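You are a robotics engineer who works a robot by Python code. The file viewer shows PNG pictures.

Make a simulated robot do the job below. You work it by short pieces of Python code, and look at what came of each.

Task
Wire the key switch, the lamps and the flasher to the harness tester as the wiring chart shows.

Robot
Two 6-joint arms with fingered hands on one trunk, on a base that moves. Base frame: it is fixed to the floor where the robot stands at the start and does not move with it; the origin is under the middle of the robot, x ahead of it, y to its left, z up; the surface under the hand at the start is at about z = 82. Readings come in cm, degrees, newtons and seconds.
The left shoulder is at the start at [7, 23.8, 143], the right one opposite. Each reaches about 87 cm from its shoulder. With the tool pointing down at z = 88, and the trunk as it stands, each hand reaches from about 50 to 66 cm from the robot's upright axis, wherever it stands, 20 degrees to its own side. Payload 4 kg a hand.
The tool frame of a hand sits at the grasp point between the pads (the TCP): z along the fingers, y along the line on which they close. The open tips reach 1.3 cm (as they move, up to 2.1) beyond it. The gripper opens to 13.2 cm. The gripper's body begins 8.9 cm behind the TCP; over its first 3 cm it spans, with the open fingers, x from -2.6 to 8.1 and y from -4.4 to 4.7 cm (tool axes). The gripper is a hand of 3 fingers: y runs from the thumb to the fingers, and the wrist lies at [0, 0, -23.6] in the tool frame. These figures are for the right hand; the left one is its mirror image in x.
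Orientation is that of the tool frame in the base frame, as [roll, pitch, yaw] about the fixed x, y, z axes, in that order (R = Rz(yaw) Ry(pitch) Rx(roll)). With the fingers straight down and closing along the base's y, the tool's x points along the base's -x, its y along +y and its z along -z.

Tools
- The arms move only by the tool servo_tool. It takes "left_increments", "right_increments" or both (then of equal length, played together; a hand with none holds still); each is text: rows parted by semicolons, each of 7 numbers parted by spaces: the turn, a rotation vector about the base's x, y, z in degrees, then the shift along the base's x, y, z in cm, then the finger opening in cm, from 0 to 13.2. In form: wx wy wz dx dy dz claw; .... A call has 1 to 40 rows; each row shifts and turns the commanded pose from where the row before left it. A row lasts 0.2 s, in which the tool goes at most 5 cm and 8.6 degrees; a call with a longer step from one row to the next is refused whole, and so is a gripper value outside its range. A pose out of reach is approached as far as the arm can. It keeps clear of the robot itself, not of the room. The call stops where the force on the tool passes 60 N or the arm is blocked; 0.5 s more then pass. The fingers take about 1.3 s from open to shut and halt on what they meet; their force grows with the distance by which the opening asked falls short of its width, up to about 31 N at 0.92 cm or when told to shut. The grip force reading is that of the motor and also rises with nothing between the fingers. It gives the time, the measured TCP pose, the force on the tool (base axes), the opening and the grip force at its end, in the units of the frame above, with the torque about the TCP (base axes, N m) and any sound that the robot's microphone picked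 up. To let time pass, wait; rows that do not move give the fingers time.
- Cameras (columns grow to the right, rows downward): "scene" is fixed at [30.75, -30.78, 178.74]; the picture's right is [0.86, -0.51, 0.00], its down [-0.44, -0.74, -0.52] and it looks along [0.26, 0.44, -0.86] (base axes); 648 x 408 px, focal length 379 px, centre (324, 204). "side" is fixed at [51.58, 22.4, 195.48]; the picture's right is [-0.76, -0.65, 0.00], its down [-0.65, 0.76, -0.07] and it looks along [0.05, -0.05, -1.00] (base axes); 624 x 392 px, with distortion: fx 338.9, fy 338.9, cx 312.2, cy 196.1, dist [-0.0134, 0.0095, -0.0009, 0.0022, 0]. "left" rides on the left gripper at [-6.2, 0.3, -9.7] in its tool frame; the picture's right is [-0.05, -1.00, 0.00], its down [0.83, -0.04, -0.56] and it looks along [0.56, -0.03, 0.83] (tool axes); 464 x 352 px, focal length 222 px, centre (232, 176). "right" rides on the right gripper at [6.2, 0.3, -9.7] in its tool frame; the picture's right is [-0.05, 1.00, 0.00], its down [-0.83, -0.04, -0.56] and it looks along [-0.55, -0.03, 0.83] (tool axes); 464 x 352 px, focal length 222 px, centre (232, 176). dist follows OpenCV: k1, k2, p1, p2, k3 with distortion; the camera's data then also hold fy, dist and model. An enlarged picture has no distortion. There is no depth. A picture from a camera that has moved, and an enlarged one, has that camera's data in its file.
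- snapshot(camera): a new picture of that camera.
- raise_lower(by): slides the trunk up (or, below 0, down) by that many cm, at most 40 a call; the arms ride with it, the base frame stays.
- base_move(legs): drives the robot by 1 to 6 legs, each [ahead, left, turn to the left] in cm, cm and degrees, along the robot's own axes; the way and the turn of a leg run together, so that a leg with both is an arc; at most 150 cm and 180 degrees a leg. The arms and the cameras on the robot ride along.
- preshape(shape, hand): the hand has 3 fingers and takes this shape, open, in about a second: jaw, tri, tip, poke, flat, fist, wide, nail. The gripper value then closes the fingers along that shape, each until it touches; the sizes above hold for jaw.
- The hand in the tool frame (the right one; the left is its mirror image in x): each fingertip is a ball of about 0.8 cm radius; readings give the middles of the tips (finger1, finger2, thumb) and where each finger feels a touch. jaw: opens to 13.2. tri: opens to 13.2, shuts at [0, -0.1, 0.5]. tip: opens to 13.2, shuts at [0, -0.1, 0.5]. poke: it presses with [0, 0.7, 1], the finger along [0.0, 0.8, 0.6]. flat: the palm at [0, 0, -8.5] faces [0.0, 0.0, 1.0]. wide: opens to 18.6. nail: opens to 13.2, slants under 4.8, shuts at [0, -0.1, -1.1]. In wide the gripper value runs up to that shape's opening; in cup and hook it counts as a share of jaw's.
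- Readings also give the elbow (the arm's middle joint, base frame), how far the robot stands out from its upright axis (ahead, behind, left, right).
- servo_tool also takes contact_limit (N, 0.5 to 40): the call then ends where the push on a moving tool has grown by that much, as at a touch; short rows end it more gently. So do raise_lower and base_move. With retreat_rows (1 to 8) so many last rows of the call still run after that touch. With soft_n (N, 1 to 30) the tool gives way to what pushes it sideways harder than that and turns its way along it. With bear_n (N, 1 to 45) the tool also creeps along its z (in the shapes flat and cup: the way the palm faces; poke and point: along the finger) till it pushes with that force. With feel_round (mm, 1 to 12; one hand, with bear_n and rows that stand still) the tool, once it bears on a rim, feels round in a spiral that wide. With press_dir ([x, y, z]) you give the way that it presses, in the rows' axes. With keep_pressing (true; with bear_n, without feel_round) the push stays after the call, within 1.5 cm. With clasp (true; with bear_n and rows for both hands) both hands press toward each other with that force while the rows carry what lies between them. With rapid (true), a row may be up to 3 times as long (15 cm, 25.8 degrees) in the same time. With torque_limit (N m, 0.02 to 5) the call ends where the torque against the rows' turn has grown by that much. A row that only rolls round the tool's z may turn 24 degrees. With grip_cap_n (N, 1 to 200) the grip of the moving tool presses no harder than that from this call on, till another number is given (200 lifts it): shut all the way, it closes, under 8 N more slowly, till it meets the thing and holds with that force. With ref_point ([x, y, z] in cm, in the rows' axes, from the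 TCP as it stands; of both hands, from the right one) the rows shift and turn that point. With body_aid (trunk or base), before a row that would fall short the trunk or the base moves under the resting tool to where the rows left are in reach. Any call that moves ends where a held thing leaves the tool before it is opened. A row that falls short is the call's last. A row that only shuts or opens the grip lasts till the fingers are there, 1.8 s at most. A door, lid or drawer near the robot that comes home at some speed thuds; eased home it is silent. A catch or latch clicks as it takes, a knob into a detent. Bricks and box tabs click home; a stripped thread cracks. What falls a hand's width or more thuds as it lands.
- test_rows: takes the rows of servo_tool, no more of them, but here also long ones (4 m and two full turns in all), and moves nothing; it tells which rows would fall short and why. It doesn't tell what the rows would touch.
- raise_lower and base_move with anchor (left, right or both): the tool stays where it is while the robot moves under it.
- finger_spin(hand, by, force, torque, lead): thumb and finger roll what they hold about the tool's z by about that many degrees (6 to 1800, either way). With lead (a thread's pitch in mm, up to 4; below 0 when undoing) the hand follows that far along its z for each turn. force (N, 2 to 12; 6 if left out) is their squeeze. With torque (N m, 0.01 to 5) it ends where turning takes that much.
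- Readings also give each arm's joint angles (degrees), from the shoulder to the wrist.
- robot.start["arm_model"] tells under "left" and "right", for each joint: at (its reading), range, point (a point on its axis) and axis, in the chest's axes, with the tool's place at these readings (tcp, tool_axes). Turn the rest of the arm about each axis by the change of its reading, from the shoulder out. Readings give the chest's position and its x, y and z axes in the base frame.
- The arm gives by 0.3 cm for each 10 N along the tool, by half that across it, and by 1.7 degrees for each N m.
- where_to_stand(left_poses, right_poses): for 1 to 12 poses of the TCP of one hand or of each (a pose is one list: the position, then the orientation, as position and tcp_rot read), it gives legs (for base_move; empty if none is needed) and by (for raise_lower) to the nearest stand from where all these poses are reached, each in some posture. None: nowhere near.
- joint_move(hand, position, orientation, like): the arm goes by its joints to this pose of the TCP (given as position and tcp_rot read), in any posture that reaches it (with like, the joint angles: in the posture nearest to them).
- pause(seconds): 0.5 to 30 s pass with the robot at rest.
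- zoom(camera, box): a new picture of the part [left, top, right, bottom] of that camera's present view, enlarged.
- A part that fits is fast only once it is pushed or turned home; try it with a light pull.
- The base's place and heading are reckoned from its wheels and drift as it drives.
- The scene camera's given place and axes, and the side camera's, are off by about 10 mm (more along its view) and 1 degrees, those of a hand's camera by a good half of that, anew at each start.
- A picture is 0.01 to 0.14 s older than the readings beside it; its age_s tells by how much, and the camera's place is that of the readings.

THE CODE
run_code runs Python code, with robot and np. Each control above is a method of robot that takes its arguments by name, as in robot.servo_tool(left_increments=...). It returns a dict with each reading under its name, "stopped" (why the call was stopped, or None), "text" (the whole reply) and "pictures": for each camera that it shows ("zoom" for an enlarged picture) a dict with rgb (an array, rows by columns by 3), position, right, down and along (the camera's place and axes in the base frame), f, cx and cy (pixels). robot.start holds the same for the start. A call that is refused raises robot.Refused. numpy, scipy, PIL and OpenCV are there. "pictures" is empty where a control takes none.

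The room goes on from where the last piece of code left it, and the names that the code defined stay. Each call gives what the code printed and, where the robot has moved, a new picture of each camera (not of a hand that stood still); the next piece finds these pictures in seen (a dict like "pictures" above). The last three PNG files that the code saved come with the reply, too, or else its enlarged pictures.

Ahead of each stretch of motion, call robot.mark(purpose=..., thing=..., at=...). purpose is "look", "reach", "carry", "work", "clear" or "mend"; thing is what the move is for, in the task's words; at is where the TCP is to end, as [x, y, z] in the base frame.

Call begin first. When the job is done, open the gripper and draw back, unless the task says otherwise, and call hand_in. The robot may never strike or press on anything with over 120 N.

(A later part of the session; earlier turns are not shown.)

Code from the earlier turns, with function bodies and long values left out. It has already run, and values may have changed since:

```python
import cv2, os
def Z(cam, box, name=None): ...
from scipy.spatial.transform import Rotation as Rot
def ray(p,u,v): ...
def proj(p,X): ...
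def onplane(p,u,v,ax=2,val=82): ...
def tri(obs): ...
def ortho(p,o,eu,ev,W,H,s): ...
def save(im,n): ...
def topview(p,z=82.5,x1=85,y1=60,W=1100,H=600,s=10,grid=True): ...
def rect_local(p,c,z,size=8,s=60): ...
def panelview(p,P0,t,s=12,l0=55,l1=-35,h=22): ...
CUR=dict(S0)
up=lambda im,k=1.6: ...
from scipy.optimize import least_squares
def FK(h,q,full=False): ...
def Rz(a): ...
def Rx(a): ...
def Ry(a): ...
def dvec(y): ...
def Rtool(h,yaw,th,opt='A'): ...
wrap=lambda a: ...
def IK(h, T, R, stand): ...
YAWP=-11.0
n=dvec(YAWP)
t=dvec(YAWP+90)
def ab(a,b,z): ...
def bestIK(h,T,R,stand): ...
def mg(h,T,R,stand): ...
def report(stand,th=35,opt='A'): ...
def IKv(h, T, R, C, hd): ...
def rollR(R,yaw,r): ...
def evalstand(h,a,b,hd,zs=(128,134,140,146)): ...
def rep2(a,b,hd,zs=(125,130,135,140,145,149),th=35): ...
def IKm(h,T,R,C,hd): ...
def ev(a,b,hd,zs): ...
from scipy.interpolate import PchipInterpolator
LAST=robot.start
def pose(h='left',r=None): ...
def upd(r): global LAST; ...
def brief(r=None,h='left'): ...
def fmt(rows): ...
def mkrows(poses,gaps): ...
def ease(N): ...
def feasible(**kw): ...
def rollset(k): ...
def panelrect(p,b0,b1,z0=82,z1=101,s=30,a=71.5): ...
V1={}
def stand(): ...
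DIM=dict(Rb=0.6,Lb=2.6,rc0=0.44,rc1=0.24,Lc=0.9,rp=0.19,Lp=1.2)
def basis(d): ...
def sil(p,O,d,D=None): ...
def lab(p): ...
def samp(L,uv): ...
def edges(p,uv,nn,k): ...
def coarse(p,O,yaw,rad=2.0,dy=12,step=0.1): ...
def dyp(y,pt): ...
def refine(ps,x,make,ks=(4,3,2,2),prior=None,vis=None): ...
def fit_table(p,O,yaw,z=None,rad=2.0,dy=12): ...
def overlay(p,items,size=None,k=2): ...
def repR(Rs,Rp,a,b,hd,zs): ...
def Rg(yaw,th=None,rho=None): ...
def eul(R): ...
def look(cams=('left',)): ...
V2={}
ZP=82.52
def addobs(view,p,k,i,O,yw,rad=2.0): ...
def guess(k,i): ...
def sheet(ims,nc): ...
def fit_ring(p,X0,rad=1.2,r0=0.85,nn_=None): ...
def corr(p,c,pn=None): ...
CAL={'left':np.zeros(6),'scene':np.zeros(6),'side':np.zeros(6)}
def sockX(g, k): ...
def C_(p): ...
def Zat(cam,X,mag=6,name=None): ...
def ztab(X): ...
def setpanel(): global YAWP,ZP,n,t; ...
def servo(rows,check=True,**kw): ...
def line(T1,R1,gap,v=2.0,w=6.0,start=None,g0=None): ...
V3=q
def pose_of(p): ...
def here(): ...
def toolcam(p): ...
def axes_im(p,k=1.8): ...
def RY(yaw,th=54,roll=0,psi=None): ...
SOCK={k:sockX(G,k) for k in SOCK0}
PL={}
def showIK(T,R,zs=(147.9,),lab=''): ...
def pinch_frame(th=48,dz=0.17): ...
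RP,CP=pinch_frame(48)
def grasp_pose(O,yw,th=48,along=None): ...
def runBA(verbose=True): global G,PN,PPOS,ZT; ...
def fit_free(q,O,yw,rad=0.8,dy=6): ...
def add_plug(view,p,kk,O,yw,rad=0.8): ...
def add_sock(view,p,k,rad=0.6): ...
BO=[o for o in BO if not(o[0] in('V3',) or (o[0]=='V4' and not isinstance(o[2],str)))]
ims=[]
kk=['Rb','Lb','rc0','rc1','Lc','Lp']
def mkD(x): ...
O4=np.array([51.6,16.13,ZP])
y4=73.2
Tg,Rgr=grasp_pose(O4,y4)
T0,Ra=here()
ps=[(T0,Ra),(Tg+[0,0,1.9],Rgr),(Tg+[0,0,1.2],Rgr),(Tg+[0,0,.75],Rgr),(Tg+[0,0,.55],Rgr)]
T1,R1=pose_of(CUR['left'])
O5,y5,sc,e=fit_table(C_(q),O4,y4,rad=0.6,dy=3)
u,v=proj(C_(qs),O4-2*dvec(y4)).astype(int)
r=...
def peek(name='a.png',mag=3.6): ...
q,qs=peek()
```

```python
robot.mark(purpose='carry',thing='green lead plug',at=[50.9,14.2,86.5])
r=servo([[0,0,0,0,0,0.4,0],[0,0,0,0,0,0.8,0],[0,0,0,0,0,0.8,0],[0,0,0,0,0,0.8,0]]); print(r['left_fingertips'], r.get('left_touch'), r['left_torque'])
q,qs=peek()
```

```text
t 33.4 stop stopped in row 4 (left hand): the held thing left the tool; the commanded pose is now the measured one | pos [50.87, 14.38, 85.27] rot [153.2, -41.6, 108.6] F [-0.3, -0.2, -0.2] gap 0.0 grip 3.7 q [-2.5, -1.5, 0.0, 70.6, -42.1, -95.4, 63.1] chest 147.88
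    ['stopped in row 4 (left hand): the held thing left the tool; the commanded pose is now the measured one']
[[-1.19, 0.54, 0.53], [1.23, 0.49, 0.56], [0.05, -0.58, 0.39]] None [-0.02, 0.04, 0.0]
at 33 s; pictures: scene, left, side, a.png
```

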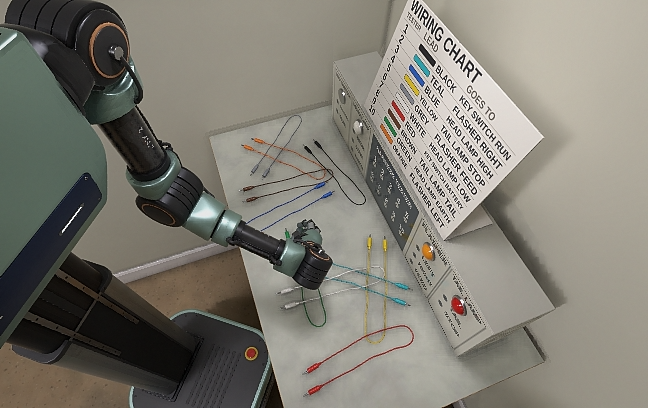

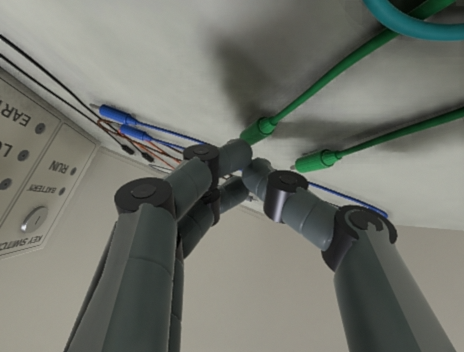

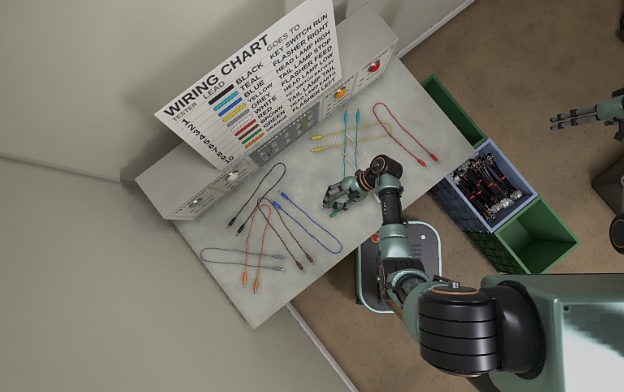

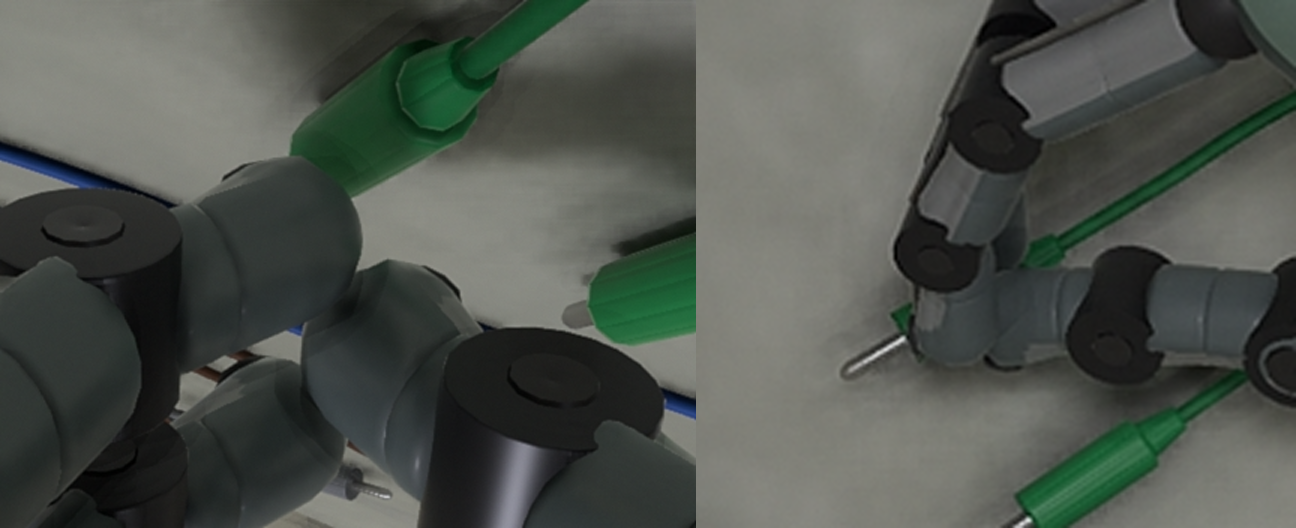

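```python
pn=dict(V1['tips']); pn['cam']='left'; tn=toolcam(pn)
# plain-picture pixels of the nail shape (gap 2.48) -> this zoom's geometry is not needed, use the plain model
tp=dict(tn); tp.update(f=222.0,cx=232.0,cy=176.0)
for nm,uv,x in (('Rr distal',(149,159),-1.83),('Rr knuckle',(57,205),-1.96),('Th distal',(349,187),-0.73),('Th knuckle',(430,236),-0.88)): print(nm,onplane(tp,*uv,0,x))
print(onplane(tn,40/2,208/2,0,-1.83))
look(('left','side','scene')); T,R=pose_of(CUR['left']); Xb=T+R@np.array([4,0,-13.5])
pb1=Zat('side',Xb,6); pb2=Zat('scene',Xb,6)
def crop(p,X,w=100,k=4):
    u,v=proj(C_(p),X).astype(int); pad=np.pad(p['rgb'],((w,w),(w,w),(0,0))); im=up(pad[v:v+2*w,u:u+2*w],k).copy()
    return im,(u-w,v-w)
ims=[]
for p in (pb1,pb2):
    im,o=crop(p,Xb,130,2.5)
    for x in (2.8,4.5):
        for z in (-9,-12,-15,-18):
            cv2.circle(im,tuple(((proj(C_(p),T+R@np.array([x,0,z]))-o)*2.5).astype(int)),3,(255,255,0) if x<3 else (255,0,255),-1)
    ims.append(im)
save(np.hstack(ims),'a.png')
```

```text
Rr distal [-1.83  4.36 -1.64]
Rr knuckle [-1.96  6.04 -4.76]
Th distal [-0.73 -4.43 -1.6 ]
Th knuckle [-0.88 -5.84 -4.56]
[-1.83  4.27 -1.6 ]
at 33 s; pictures: a.png
```

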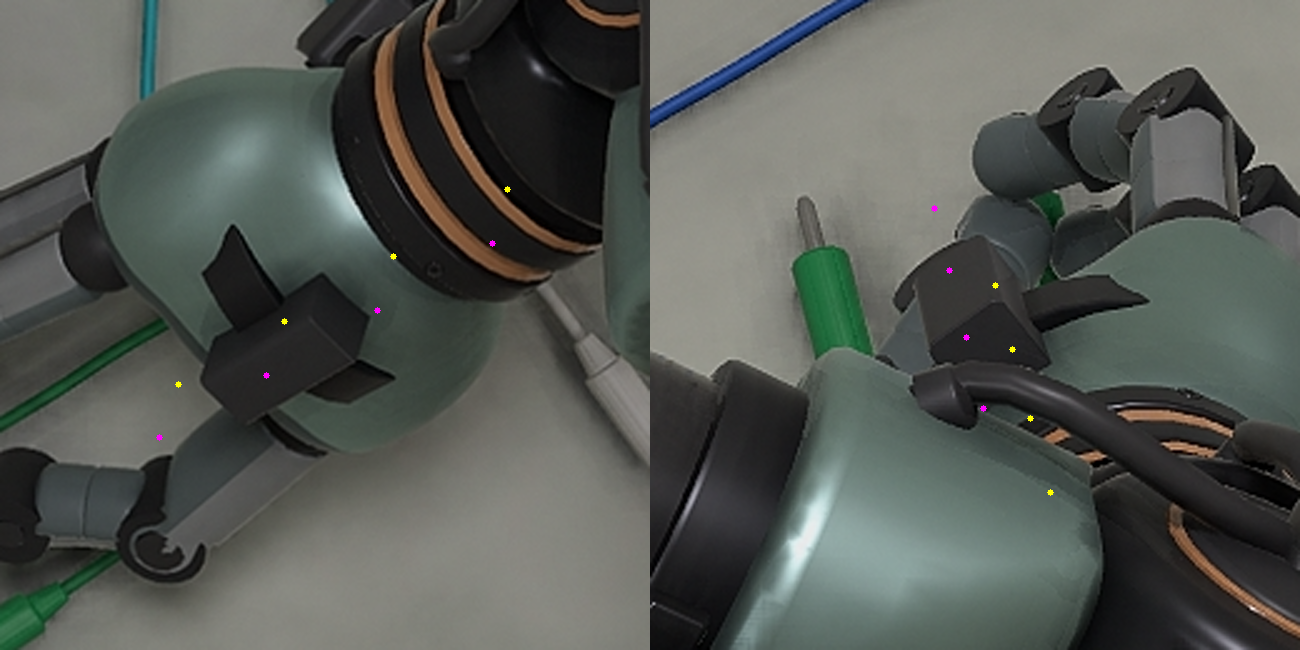

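```python
qs=Zat('side',PL['green',1][0],6); O,yw,sc,e=fit_table(C_(qs),*PL['green',1],rad=0.5,dy=3); print(O,yw,sc,e)
ALONG=2.3; ZNAIL=-0.27
def grasp_pose(O,yw,along=None):
    R=Rtool('left',yw,0); P=np.array(O,float)-(ALONG if along is None else along)*dvec(yw); P[2]=ztab(O)-0.05+ZNAIL
    return P,R
Tg,Rgr=grasp_pose(O,yw); showIK(Tg,Rgr); showIK(Tg+[0,0,6],Rgr)
robot.mark(purpose='mend',thing='green lead plug',at=Tg.tolist())
T0,Ra=here(); l=dvec(yw+90)
r=servo(line(Tg+[0,0,6.0]+0.5*l,Rgr,8,v=2,w=8,start=(T0,Ra)))
r=upd(robot.preshape(shape='nail',hand='left'))
T0,Ra=here()
rows=line(Tg+[0,0,2.6]+0.5*l,Rgr,1.6,v=0.5,start=(T0,Ra)); r=servo(rows); print(r['left_fingertips'])
look(('left','side')); T1,R1=pose_of(CUR['left']); print(T1-Tg)
q=Zat('left',O-1.6*dvec(yw),3.0); O5,y5,sc,e=fit_table(C_(q),O,yw,rad=0.6,dy=3); print(O5,y5,sc,e)
save(overlay(C_(q),[(O5,dvec(y5))]),'a.png')
```

```text
[47.76 17.24 82.59] 75.15718884709393 5.7589574 0.21566690384944132
 147.9 [-25, 21, 93, 21, -68, 34] m41 | [-25, 21, 93, -159, 68, -146] m5
 147.9 [-29, 28, 107, 25, -76, 41] m37 | [-29, 28, 107, -155, 76, -139] m9
t 35.7 stop None | pos [46.6, 15.1, 87.68] rot [180.0, 0.3, 75.0] F [0.1, 0.3, 0.5] gap 7.96 grip 0.1 q [-31.0, 27.5, 0.0, 108.3, 24.3, -75.3, 41.6] chest 147.98
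t 38.9 stop None | pos [46.57, 14.97, 84.51] rot [180.0, 0.3, 75.0] F [0.3, 0.1, 0.8] gap 1.94 grip 2.4 q [-28.5, 23.3, 0.0, 100.9, 21.7, -71.5, 37.5] chest 147.98
[[-1.21, 1.59, -1.08], [1.29, 1.61, -1.01], [0.01, -2.13, -1.16]]
[-0.5   0.05  2.52]
[47.08 17.2  82.59] 72.76653712868278 3.341103 0.25718818116589487
at 39 s; pictures: scene, left, side, a.png
```

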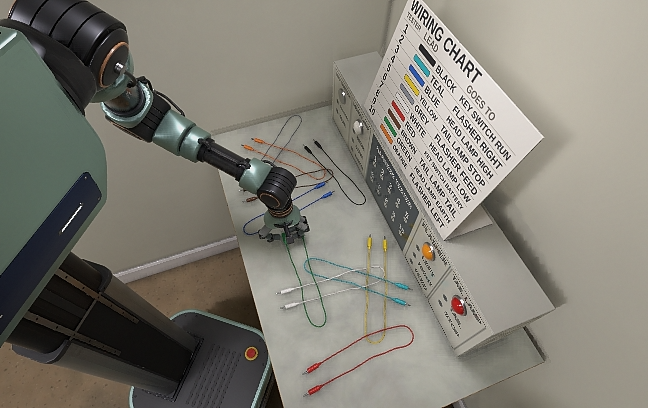

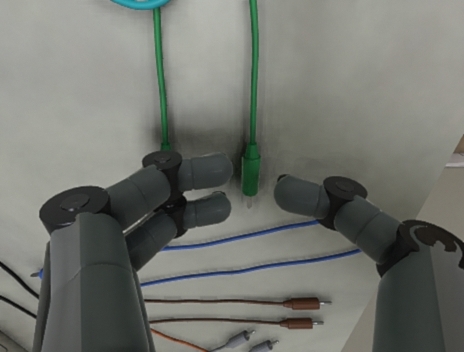

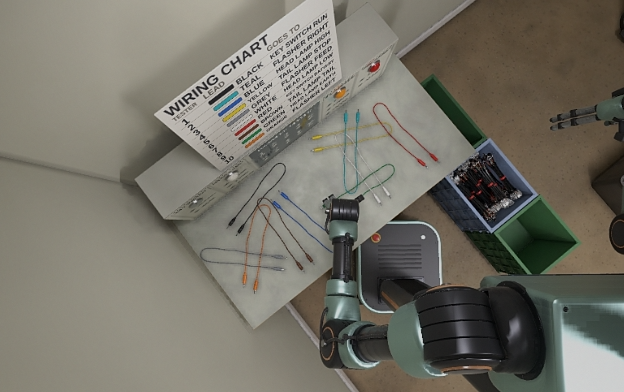

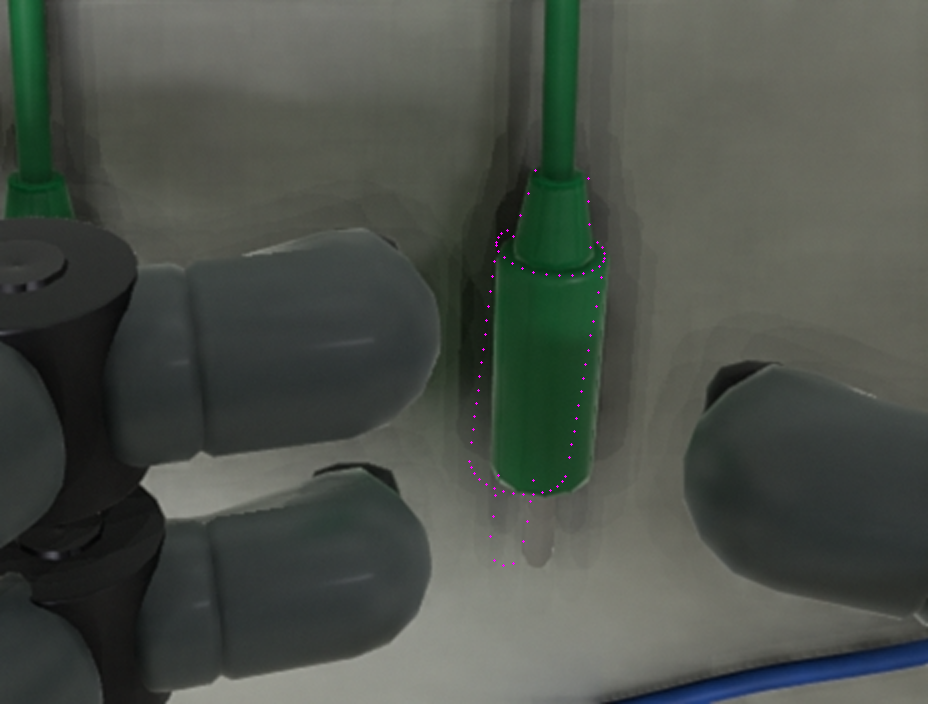

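```python
look(('left','side','scene'))
O5,y5,sc,e=fit_table(C_(q),O,yw,rad=1.4,dy=12); print(O5,y5,sc,e)
qs=Zat('scene',O,6); 
im=overlay(C_(q),[(O5,dvec(y5))],k=1.5); save(im,'a.png'); save(up(qs['rgb'],1.5),'b.png')
```

```text
[46.87 17.26 82.59] 77.18728326946162 5.050658 0.3756993150408721
at 39 s; pictures: a.png, b.png
```

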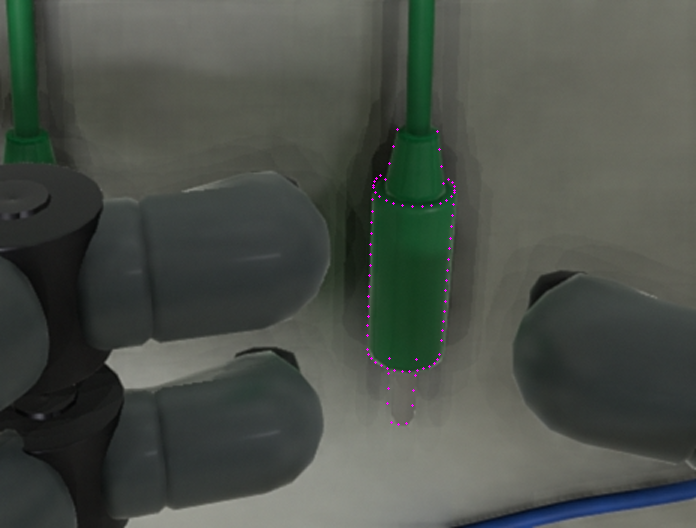

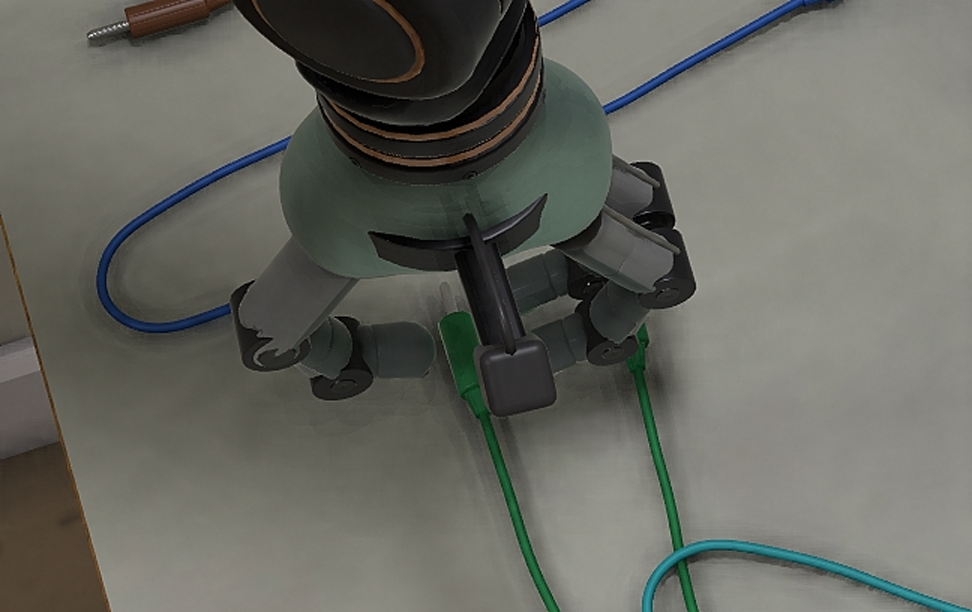

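```python
O,yw=O5,y5; Tg,Rgr=grasp_pose(O,yw); l=dvec(yw+90); T0,Ra=pose_of(q)
ps=[(T0,Ra),(Tg+[0,0,1.9]+0.2*l,Rgr),(Tg+[0,0,1.1]+0.4*l,Rgr),(Tg+[0,0,.6]+0.35*l,Rgr),(Tg+[0,0,.3]+0.1*l,Rgr),(Tg+[0,0,.15],Rgr)]
r=servo(mkrows(ps,[1.6]*len(ps)))
r=servo([[0,0,0,0,0,0,1.6]]*4,bear_n=3); print(r['left_fingertips'], r.get('left_touch'), r['left_torque'])
look(('left',)); T1,R1=pose_of(CUR['left']); print(T1-Tg)
q0=Zat('left',O-1.6*dvec(yw),3.6); O6,y6,sc,e=fit_table(C_(q0),O,yw,rad=0.6,dy=3); print(O6,y6,sc,e,'in tool',R1.T@(O6-T1))
save(overlay(C_(q0),[(O6,dvec(y6))],k=1.5),'a.png')
```

```text
t 40.3 stop None | pos [46.16, 14.87, 81.93] rot [-179.8, -0.2, 76.8] F [0.1, 0.3, -0.3] gap 1.66 grip 0.1 q [-26.6, 20.2, 0.0, 95.7, 19.3, -68.8, 37.0] chest 147.98
t 41.4 stop None | pos [46.19, 14.93, 81.66] rot [-179.9, -0.2, 76.8] F [0.3, -0.5, 1.9] gap 1.65 grip 0.0 q [-26.3, 20.0, 0.0, 95.0, 19.2, -68.4, 36.8] chest 147.99
    ['left_touch: [[-1.19, 1.53, -0.23], -, [-0.01, -1.67, -0.29]]']
[[-1.21, 1.59, -1.08], [1.22, 1.58, -1.19], [0.07, -1.72, -1.2]] [[-1.19, 1.53, -0.23], None, [-0.01, -1.67, -0.29]] [-0.01, 0.01, 0.02]
[-0.14 -0.1  -0.08]
[46.76 17.29 82.59] 77.36775667316692 5.449886 0.3912853716015449 in tool [ 2.44 -0.01 -0.92]
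at 41 s; pictures: scene, left, side, a.png
```

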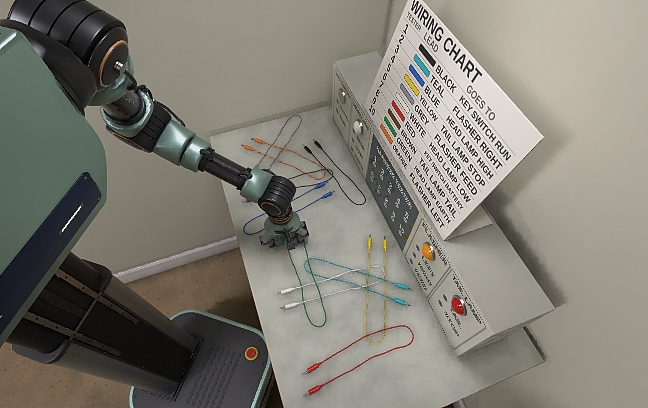

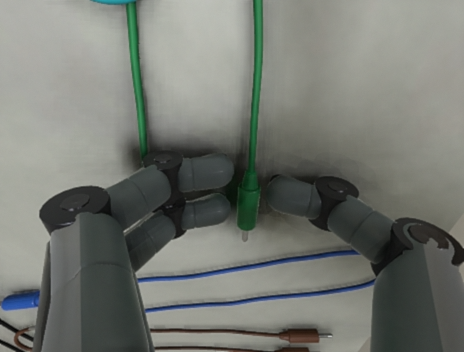

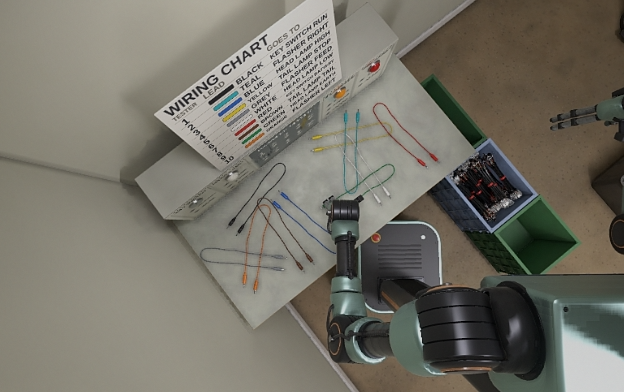

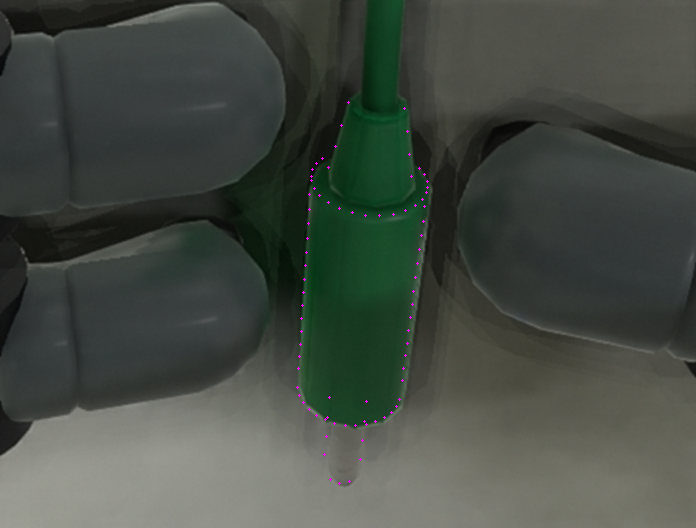

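```python
d=dvec(yw)
r=servo([[0,0,0,*(0.17*d),1.6],[0,0,0,0,0,0,0],[0,0,0,0,0,0,0]],bear_n=3,grip_cap_n=5); print(r['left_fingertips'], r.get('left_touch'))
CP=np.array([1.0,0,-0.5])
q1,_=peek('a.png',4.5)
robot.mark(purpose='carry',thing='green lead plug',at=(Tg+[0,0,3.2]).tolist())
r=servo([[0,0,0,0,0,0.8,0]]*4); print(r['left_fingertips'], r.get('left_touch'))
q2,_=peek('b.png',4.5)
```

```text
t 42.7 stop None | pos [46.26, 15.04, 81.6] rot [-179.9, -0.2, 76.8] F [-0.3, 0.4, 2.8] gap 0.7 grip 4.8 q [-26.5, 20.2, 0.0, 95.0, 19.4, -68.2, 36.8] chest 147.98
    ['left_touch: [[-1.1, 0.6, -0.67], [1.13, 0.8, -0.67], [0.01, -0.5, -1.09]]']
[[-1.16, 1.03, -1.13], [1.12, 1.25, -1.04], [0.03, -1.21, -1.2]] [[-1.1, 0.6, -0.67], [1.13, 0.8, -0.67], [0.01, -0.5, -1.09]]
t 43.9 stop None | pos [46.33, 15.22, 84.8] rot [-179.9, -0.2, 76.8] F [-0.5, -0.4, -0.1] gap 0.67 grip 5.5 q [-29.1, 23.4, 0.0, 102.2, 21.2, -72.2, 40.0] chest 147.98
    ['left_touch: [[-1.09, 0.42, -0.9], [1.07, 0.57, -1.04], [0.11, -0.5, -1.01]]']
[[-1.16, 1.03, -1.13], [1.21, 1.07, -1.06], [0.03, -1.21, -1.2]] [[-1.09, 0.42, -0.9], [1.07, 0.57, -1.04], [0.11, -0.5, -1.01]]
at 44 s; pictures: scene, left, side, a.png, b.png
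```

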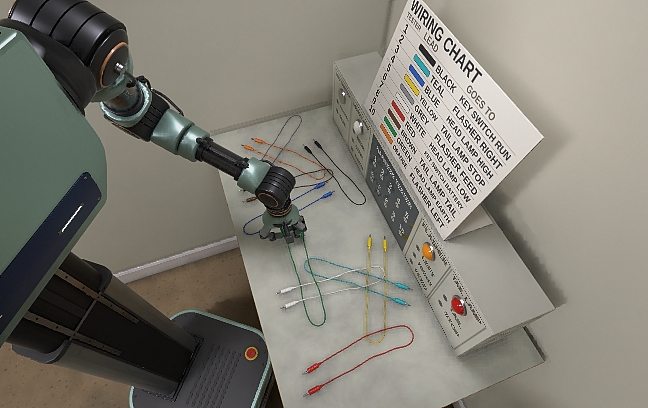

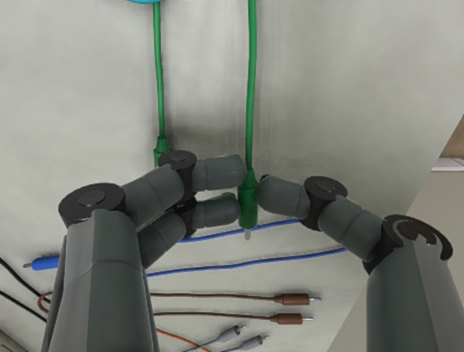

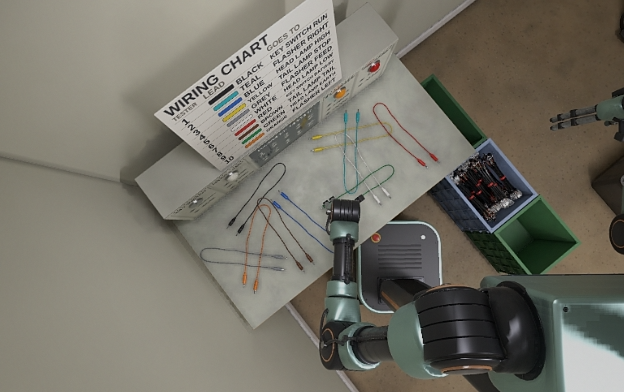

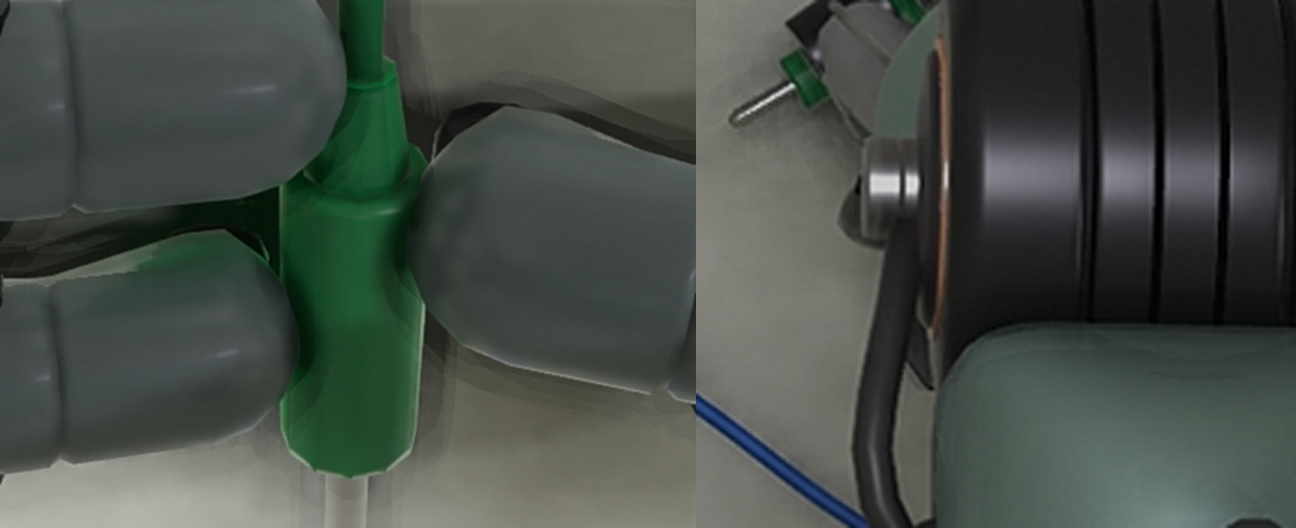

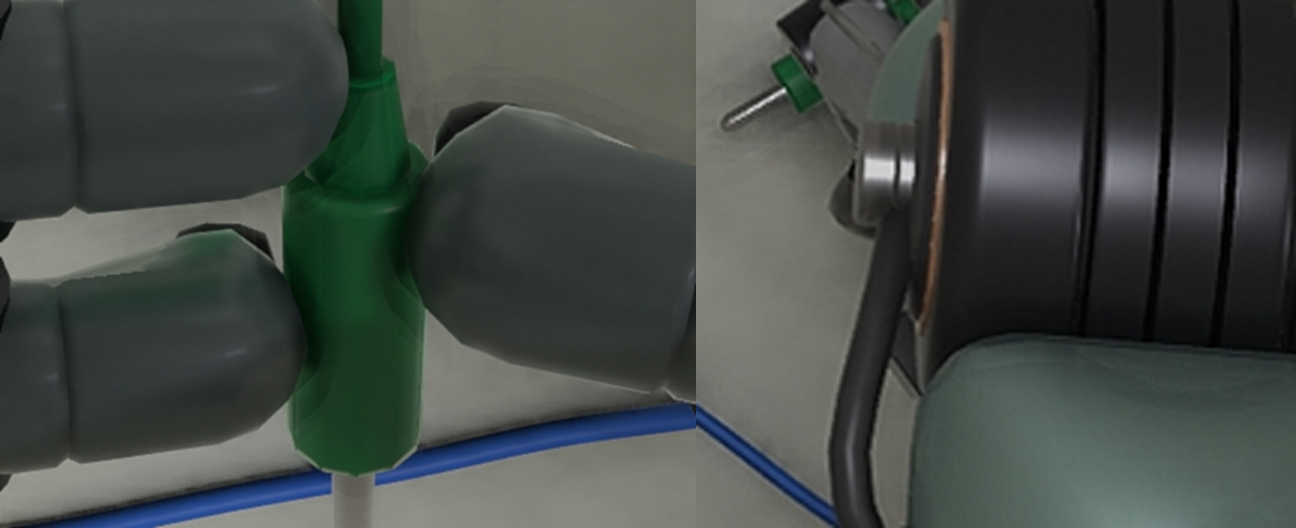

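```python
def seg_dist(o,P,a,b):
    # least distance between the sight lines o->P (N,3) and the segment a-b
    s=np.linspace(0,1,7)[:,None]; Q=a+(b-a)*s; v=P-o; L=np.linalg.norm(v,axis=1); v=v/L[:,None]
    k=np.clip((Q-o)@v.T,0,L[None]); return np.linalg.norm(o+k[...,None]*v[None]-Q[:,None],axis=-1).min(0)
def vis_hand(tips):
    def vis(p,P,ID):
        w=np.ones(len(P))
        for i,tp_ in enumerate(tips):
            a=np.array(tp_,float); b=a+np.array([0,2.2*np.sign(a[1]),-0.45]); rr=0.76 if i<2 else 0.88
            w*=seg_dist(p['position'],P,a,b)>rr
        return w
    return vis
def dtool(y,pt): return np.array([np.cos(np.radians(pt))*np.cos(np.radians(y)),np.cos(np.radians(pt))*np.sin(np.radians(y)),np.sin(np.radians(pt))])
def fit_hand(q,tips,x0=(2.3,-0.05,-0.85,0,0),search=True):
    """plug in the tool frame: front face centre, yaw, nose-down pitch"""
    p=toolcam(q); mk=lambda x:(np.array(x[:3]),dtool(x[3],x[4])); vis=vis_hand(tips); L=lab(p); x0=np.array(x0,float)
    if search:
        best=(-1,x0); e=0.05*p['f']/12
        G3=np.array([[a,b,0] for a in np.arange(-.6,.61,.05) for b in np.arange(-.4,.41,.05)])
        for y in (-8,-4,0,4,8):
            for dz in (0,0.25,0.5):
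                x=x0+[0,0,dz,y,0]; uv,nn,ID,P=sil(p,*mk(x)); w=vis(p,P,ID)>0; U=proj(p,P[w][None]+G3[:,None])
                sc=np.sqrt(np.linalg.norm(samp(L,U+e*nn[w])-samp(L,U-e*nn[w]),axis=-1)).mean(1); i=sc.argmax()
                if sc[i]>best[0]: best=(sc[i],x+np.r_[G3[i],0,0])
        xs=best[1]
    else: xs=x0
    x,e=refine([p],xs,mk,ks=(4,3,2,1.5,1.5),vis=vis,prior=lambda x:[(x[2]-x0[2])/0.5,(x[4]-x0[4])/10])
    im=up(p['rgb'],1.5).copy(); uv,nn,ID,P=sil(p,*mk(x)); w=vis(p,P,ID)
    for (u,v),ww in zip(uv,w):
        if ww: cv2.circle(im,(int(round(u*1.5+.25)),int(round(v*1.5+.25))),1,(255,0,255),-1)
    return x,e,im
def hand_pic(mag=3.8):
    p=look(); T,R=pose_of(p); return Zat('left',T+R@np.array([0.9,0,-0.7]),mag)
qa=hand_pic(); xa,e,ia=fit_hand(qa,LAST['left_fingertips']); print(xa,e)
r=servo([[0,0,0,0,0,0.5,0]]*3,grip_cap_n=15); print(r['left_fingertips'], r.get('left_touch'))
qb=hand_pic(); xb,e,ib=fit_hand(qb,LAST['left_fingertips']); print(xb,e)
save(np.hstack([ia,ib]),'a.png')
```

```text
[ 2.32 -0.13 -0.94 -4.69  1.69] 0.22392547081535435
t 45.3 stop None | pos [46.26, 15.09, 86.34] rot [-179.9, -0.1, 76.8] F [0.5, 0.5, 0.3] gap 0.49 grip 15.1 q [-30.1, 25.0, 0.0, 105.6, 22.2, -74.2, 41.7] chest 147.98
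    ['left_touch: [[-1.05, 0.44, -0.89], [1.13, 0.53, -0.98], [-0.02, -0.52, -0.94]]']
[[-1.16, 0.9, -1.17], [1.19, 0.99, -1.12], [-0.05, -1.15, -1.33]] [[-1.05, 0.44, -0.89], [1.13, 0.53, -0.98], [-0.02, -0.52, -0.94]]
[ 2.27 -0.1  -0.98 -4.06  1.35] 0.13058386622983903
at 46 s; pictures: scene, left, side, a.png
```

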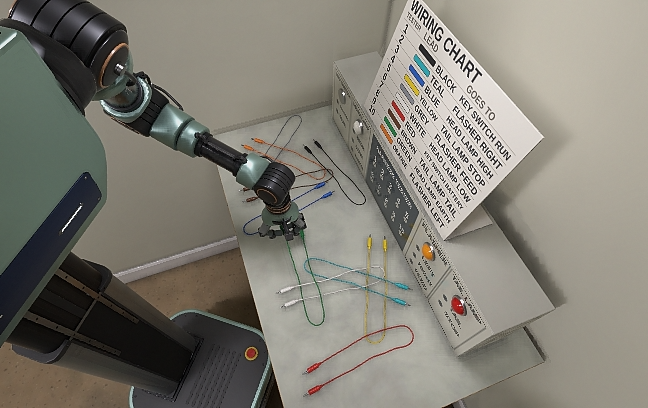

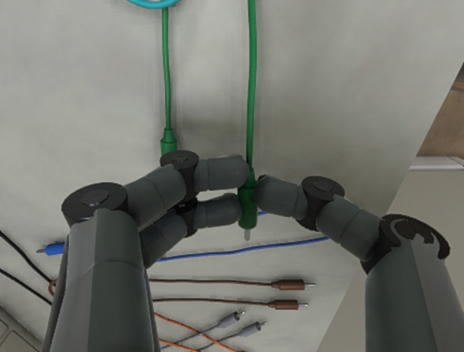

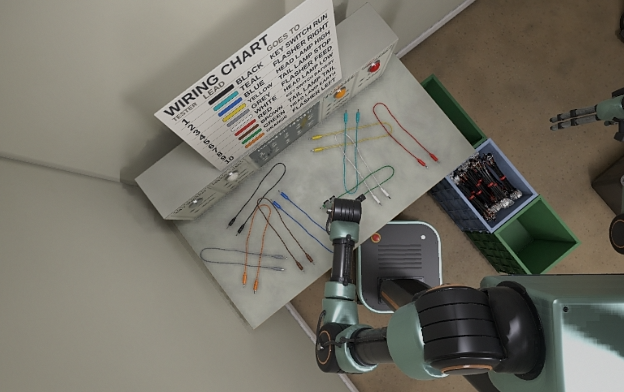

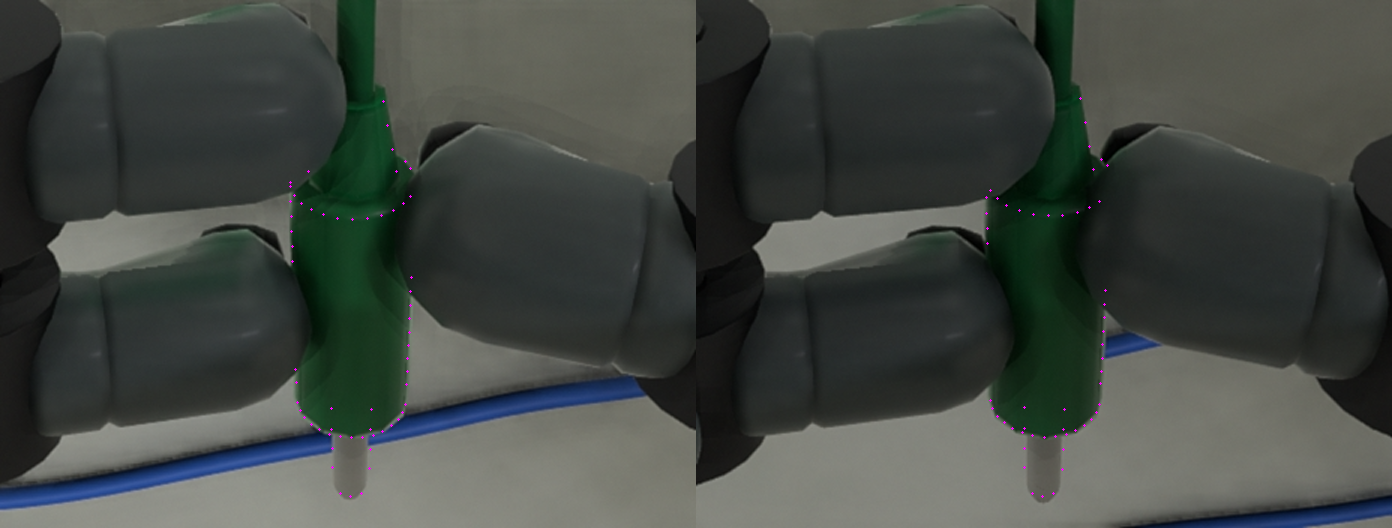

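```python
RB=Rtool('left',0,0)
def R_ins(xh,alpha,roll): return Rot.from_rotvec(n*np.radians(roll)).as_matrix()@Rz(YAWP)@Ry(-alpha)@RB@Rz(-xh[3])
def tip_tool(xh): return np.array(xh[:3])+DIM['Lp']*dtool(xh[3],xh[4])
def pre_pose(S,xh,gap,alpha=5,roll=0):
    R=R_ins(xh,alpha,roll); return S-gap*n-R@tip_tool(xh),R
def yaw_of(R): return np.degrees(np.arctan2(R[1,0],R[0,0]))
def unwrap_yaw(y):  # the left hand's yaw lives between about -95 and 265
    return (y+95)%360-95
def path_rows(P,Ra,Rb,gaps,v=3.0,w=7.0,rs=(0.0,1.0),y0=None,y1=None):
    """smooth path through the points P; the turn runs between the fractions rs of the way"""
    P=np.array(P,float); dd=np.r_[0,np.cumsum(np.linalg.norm(np.diff(P,axis=0),axis=1))]; f=PchipInterpolator(dd/dd[-1],P)
    y0=unwrap_yaw(yaw_of(Ra)) if y0 is None else y0; y1=unwrap_yaw(yaw_of(Rb)) if y1 is None else y1
    La=Rz(-y0)@Ra; Lb=Rz(-y1)@Rb; rv=Rot.from_matrix(Lb@La.T).as_rotvec()
    u=np.linspace(0,1,401); s=np.clip((u-rs[0])/(rs[1]-rs[0]),0,1); s=0.5*s+0.5*s*s*(3-2*s)
    X=f(u); ang=np.hypot(abs(y1-y0),np.degrees(np.linalg.norm(rv)))
    cost=np.r_[0,np.cumsum(np.maximum(np.linalg.norm(np.diff(X,axis=0),axis=1)/v,np.diff(s)*ang/w))]
    N=max(3,int(np.ceil(cost[-1]+2.5))); uu=np.interp(ease(N)*cost[-1],cost,u); ss=np.interp(uu,u,s)
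    ps=[(f(a),Rz(y0+(y1-y0)*b)@Rot.from_rotvec(rv*b).as_matrix()@La) for a,b in zip(uu,ss)]
    g=[gaps(a) for a in uu[1:]] if callable(gaps) else [gaps]*N
    return mkrows(ps,g),ps
xh=xb; K='9'
Tp,Rp=pre_pose(SOCK[K],xh,1.5); T0,Ra=here()
rows,ps=path_rows([T0,T0+[2,-0.5,3.5],Tp-7*n+[0,0,2.5],Tp-2.5*n+[0,0,0.3],Tp],Ra,Rp,0,v=2.4,rs=(0.05,0.8)); print(len(rows)); showIK(Tp,Rp)
robot.mark(purpose='carry',thing='green lead plug to tester socket 9',at=Tp.tolist())
r=servo(rows); print(r['left_fingertips'], r.get('left_touch'))
```

```text
19
 147.9 [13, 23, 63, 21, -73, -67] m42 | [13, 23, 63, -159, 73, 113] m5
t 49.8 stop None | pos [68.02, 4.74, 86.54] rot [-179.9, -5.3, -14.0] F [-0.5, 0.0, 0.6] gap 0.39 grip 5.1 q [10.8, 23.6, 0.0, 64.8, 21.4, -72.8, -65.4] chest 147.92
    ['left_touch: [[-1.08, 0.27, -0.79], [1.11, 0.47, -0.83], [0.08, -0.49, -0.92]]']
[[-1.17, 0.9, -1.16], [1.22, 1.08, -1.12], [-0.03, -1.16, -1.23]] [[-1.08, 0.27, -0.79], [1.11, 0.47, -0.83], [0.08, -0.49, -0.92]]
at 50 s; pictures: scene, left, side
```

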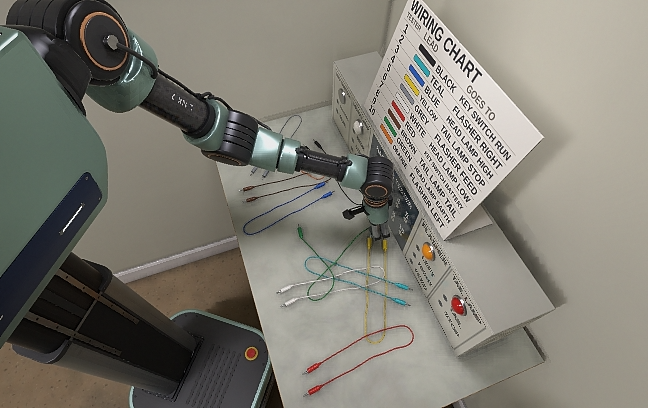

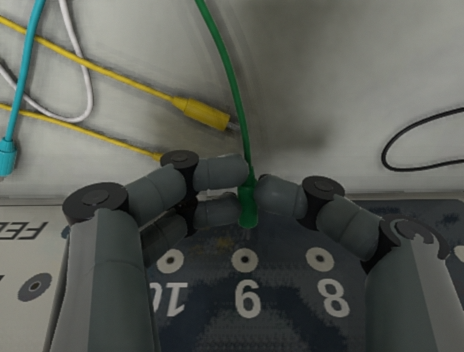

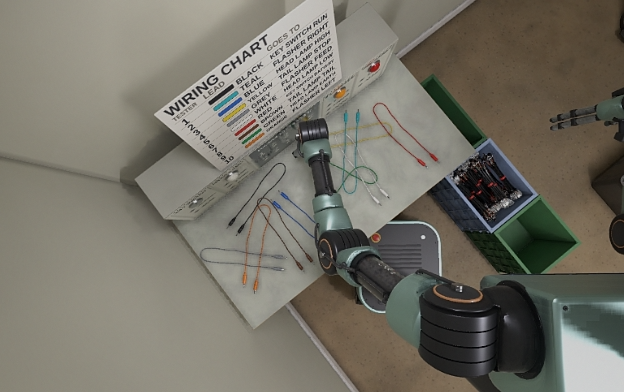

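```python
look(('left','side','scene'))
qc=hand_pic(); xc,e,ic=fit_hand(qc,LAST['left_fingertips'],xb); print(xc,e)
ims=[]
for k in ('8','9','10','RIGHT'): add_sock('V5',Zat('left',SOCK[k],5),k)
T,R=pose_of(CUR['left']); tip=T+R@tip_tool(xc)
qs=Zat('side',tip,6); qn=Zat('scene',tip,6)
a_,_=crop(qs,tip,88,3); b_,_=crop(qn,tip,88,3)
save(np.hstack([ic,a_]),'a.png'); save(np.hstack([b_,np.pad(sheet(ims,2),((0,128),(0,0),(0,0)))]),'b.png')
runBA()
```

```text
[ 2.22 -0.12 -0.95 -4.65  0.69] 0.13422109311108224
V5 8 db,dz -0.02 0.12 0.8 4.0
V5 9 db,dz 0.01 0.12 0.8 3.9
V5 10 db,dz 0.05 0.12 0.8 4.0
V5 RIGHT db,dz 0.1 0.1 0.81 3.7
cost 10.0 293
CAL {'left': array([ 0.52,  0.09,  0.34, -0.82, -0.2 , -0.12]), 'scene': array([ 0.67, -0.03, -0.51,  0.42,  0.06,  2.3 ]), 'side': array([ 0.55, -0.07, -0.84,  0.38,  0.83, -0.75])}
sd hand [0.09 0.16 0.17 0.05 0.07 0.09]
G [-10.17  71.52  88.09  95.1   11.98   4.61  89.59   4.01  -8.44   4.58  44.61  57.63  -0.  ] sd [0.22 0.08 0.12 0.11 0.24 0.01]
table 82.14651061853344 [0.02 0.  ] 0.12461794287770926
PN {'V1': array([-0.01,  0.  , -0.05,  0.03, -0.01, -0.01]), 'V2': array([-0.03,  0.01,  0.01, -0.02, -0.02,  0.  ]), 'V4': array([ 0.02, -0.03,  0.02, -0.01,  0.02,  0.04]), 'V5': array([ 0.01,  0.01, -0.01, -0.  ,  0.  , -0.03])}
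worst [('side', ('grey', 0), array([ 0.3, -1.4])), ('V2', ('grey', 0), array([0.4, 0.9])), ('V1', '7', array([ 0.5, -0.4])), ('side', ('teal', 0), array([-0.1, -0.6])), ('scene', ('teal', 0), array([-0.6,  0. ])), ('side', ('grey', 1), array([-0.1, -0.6]))]
tips etc [array([-0.93, -0.55]), array([0.41, 0.45]), array([0.3 , 0.49])]
at 50 s; pictures: a.png, b.png
```

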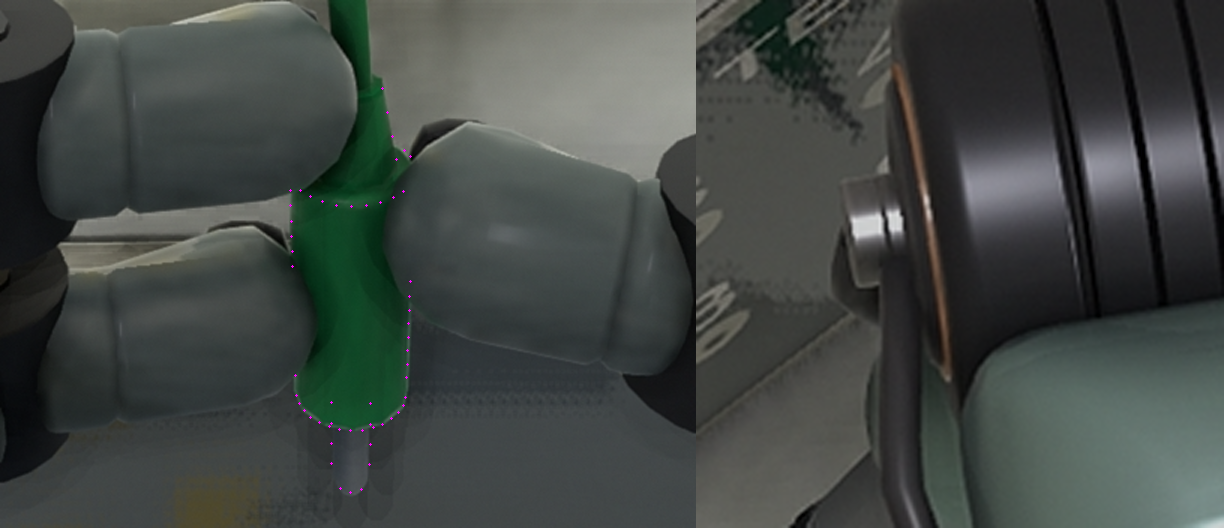

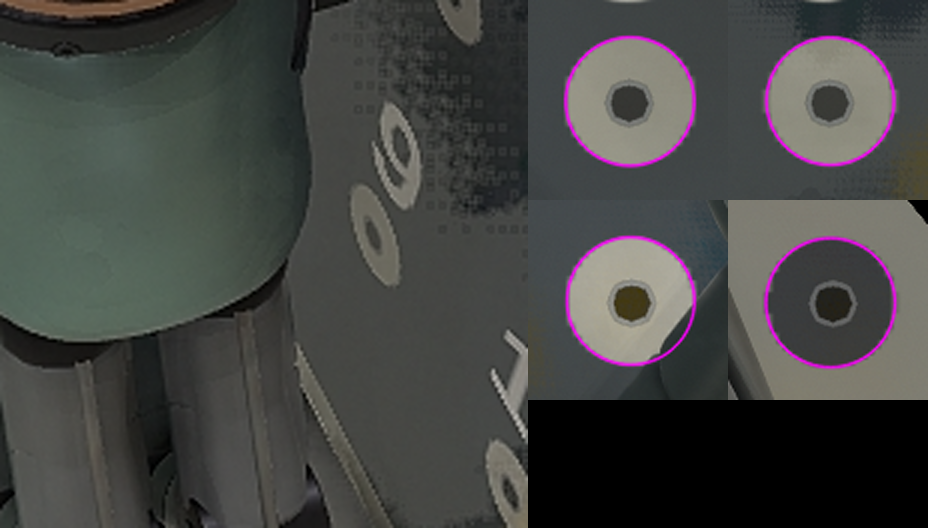

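```python
def localize(keys,verbose=True,mag=5):
    """tool pose in the panel's frame from the rings that the hand camera sees"""
    p0=look(); obs=[]; crops=[]
    for k in keys:
        u,v=proj(C_(p0),SOCK[k])
        if not(12<u<452 and 12<v<340) or (SOCK[k]-p0['position'])@p0['along']<2: continue
        p=Zat('left',SOCK[k],mag); q=C_(p); X,rr,sc,cr=fit_ring(q,SOCK[k],0.6,0.81); ok=0.775<rr<0.84 and sc>2.3
        crops.append(cr if ok else cr//3)
        if ok: obs.append((p,k,proj(q,X)))
    def f(x):
        r=[x/np.array([.12,.12,.12,.1,.1,.1])]
        for p,k,uv in obs:
            q=corr(p,CAL['left'],x); r.append((proj(q,SOCK[k])-uv)*np.linalg.norm(SOCK[k]-q['position'])/q['f']/0.015)
        return np.concatenate(r)
    s=least_squares(f,np.zeros(6),loss='soft_l1'); x=s.x
    T,R=pose_of(p0); c=C_(p0)['position']; Rn=Rot.from_rotvec(x[:3],degrees=True).as_matrix()
    if verbose: print('rings',[o[1] for o in obs],'corr',x,'res',abs(s.fun[6:]).max().round(1) if obs else None)
    return c+x[3:]+Rn@(T-c),Rn@R,crops,len(obs)
def fit_hand(q,tips,x0=(2.3,-0.1,-0.9,-4,1),search=True,sx=0.06,sz=0.4):
    p=toolcam(q); mk=lambda x:(np.array(x[:3]),dtool(x[3],x[4])); vis=vis_hand(tips); L=lab(p); x0=np.array(x0,float); xs=x0
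    if search:
        best=(-1,x0); e=0.04*p['f']/12
        G3=np.array([[a,b,0] for a in np.arange(-.6,.61,.04) for b in np.arange(-.4,.41,.04)])
        for y in (-9,-6,-3,0,3,6,9):
            for pt in (-4,0,4):
                x=x0+[0,0,0,y,pt]; uv,nn,ID,P=sil(p,*mk(x)); w=vis(p,P,ID)>0; U=proj(p,P[w][None]+G3[:,None])
                sc=np.sqrt(np.linalg.norm(samp(L,U+e*nn[w])-samp(L,U-e*nn[w]),axis=-1)).mean(1); i=sc.argmax()
                if sc[i]>best[0]: best=(sc[i],x+np.r_[G3[i],0,0])
        xs=best[1]
    mk2=lambda x:(*mk(x),{**DIM,'Rb':x[5],'rp':0.17})
    x,e=refine([p],np.r_[xs,0.52],mk2,ks=(4,3,2,1.5,1.5),vis=vis,prior=lambda x:[(x[0]-x0[0])/sx*0.4,(x[2]-x0[2])/sz*0.4,(x[4]-x0[4])/12,(x[5]-0.52)/0.02])
    im=up(p['rgb'],1.5).copy(); uv,nn,ID,P=sil(p,*mk2(x)); w=vis(p,P,ID)
    for (u,v),ww in zip(uv,w):
        if ww: cv2.circle(im,(int(round(u*1.5+.25)),int(round(v*1.5+.25))),1,(255,0,255),-1)
    return x[:5],e,im
x1,e,_=fit_hand(qa,LAST['left_fingertips'],(2.3,-0.1,-0.97,-4,0),sx=0.5,sz=0.03); print(x1,e)
xh,e,ic=fit_hand(qc,LAST['left_fingertips'],x1,sx=0.03); print(xh,e)
def rel(T,R,xh,K): 
    d=T+R@tip_tool(xh)-SOCK[K]; return np.array([d@n,d@t,d[2]])
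T0,Ra,cr,_=localize(['8','9','10','3','4','5','RIGHT']); print('tip rel',rel(T0,Ra,xh,K))
Tp,Rp=pre_pose(SOCK[K],xh,0.3)
robot.mark(purpose='work',thing='green lead plug into tester socket 9',at=(Tp+1.7*n).tolist())
r=servo(line(Tp,Rp,0,v=0.5,start=(T0,Ra)),contact_limit=4); print(r['left_fingertips'], r.get('left_touch'))
T0,Ra,cr,_=localize(['8','9','10','3','4','5','RIGHT']); p=look(); T,R=pose_of(p); qd=Zat('left',T+R@np.array([1.6,0,-0.7]),3.8)
xh2,e,im=fit_hand(qd,LAST['left_fingertips'],xh,search=False,sx=0.03); print(xh2,'tip rel',rel(T0,Ra,xh2,K)); save(im,'a.png')
```

```text
[ 2.29 -0.12 -0.97 -4.33 -1.12] 0.11277059050581865
[ 2.31 -0.13 -0.88 -4.62 -2.42] 0.1081050996975486
rings ['8', '9', '10', 'RIGHT'] corr [ 0.01  0.01 -0.01 -0.    0.   -0.03] res 0.4
tip rel [-1.63  0.16 -0.36]
t 51.4 stop None | pos [69.58, 4.3, 87.01] rot [-179.2, -4.8, -15.3] F [0.8, -0.3, 0.7] gap 0.39 grip 5.1 q [14.1, 23.6, 0.0, 61.1, 20.9, -73.2, -68.1] chest 147.92
    ['left_touch: [[-1.1, 0.33, -0.81], [1.14, 0.54, -0.92], [0.04, -0.44, -0.95]]']
[[-1.17, 0.9, -1.16], [1.22, 1.08, -1.12], [-0.03, -1.16, -1.23]] [[-1.1, 0.33, -0.81], [1.14, 0.54, -0.92], [0.04, -0.44, -0.95]]
rings ['9', 'RIGHT'] corr [-0.    0.03  0.05 -0.02  0.19 -0.1 ] res 0.3
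[ 2.3  -0.13 -0.88 -4.72 -2.28] tip rel [-0.15 -0.02  0.08]
at 52 s; pictures: scene, left, side, a.png
```

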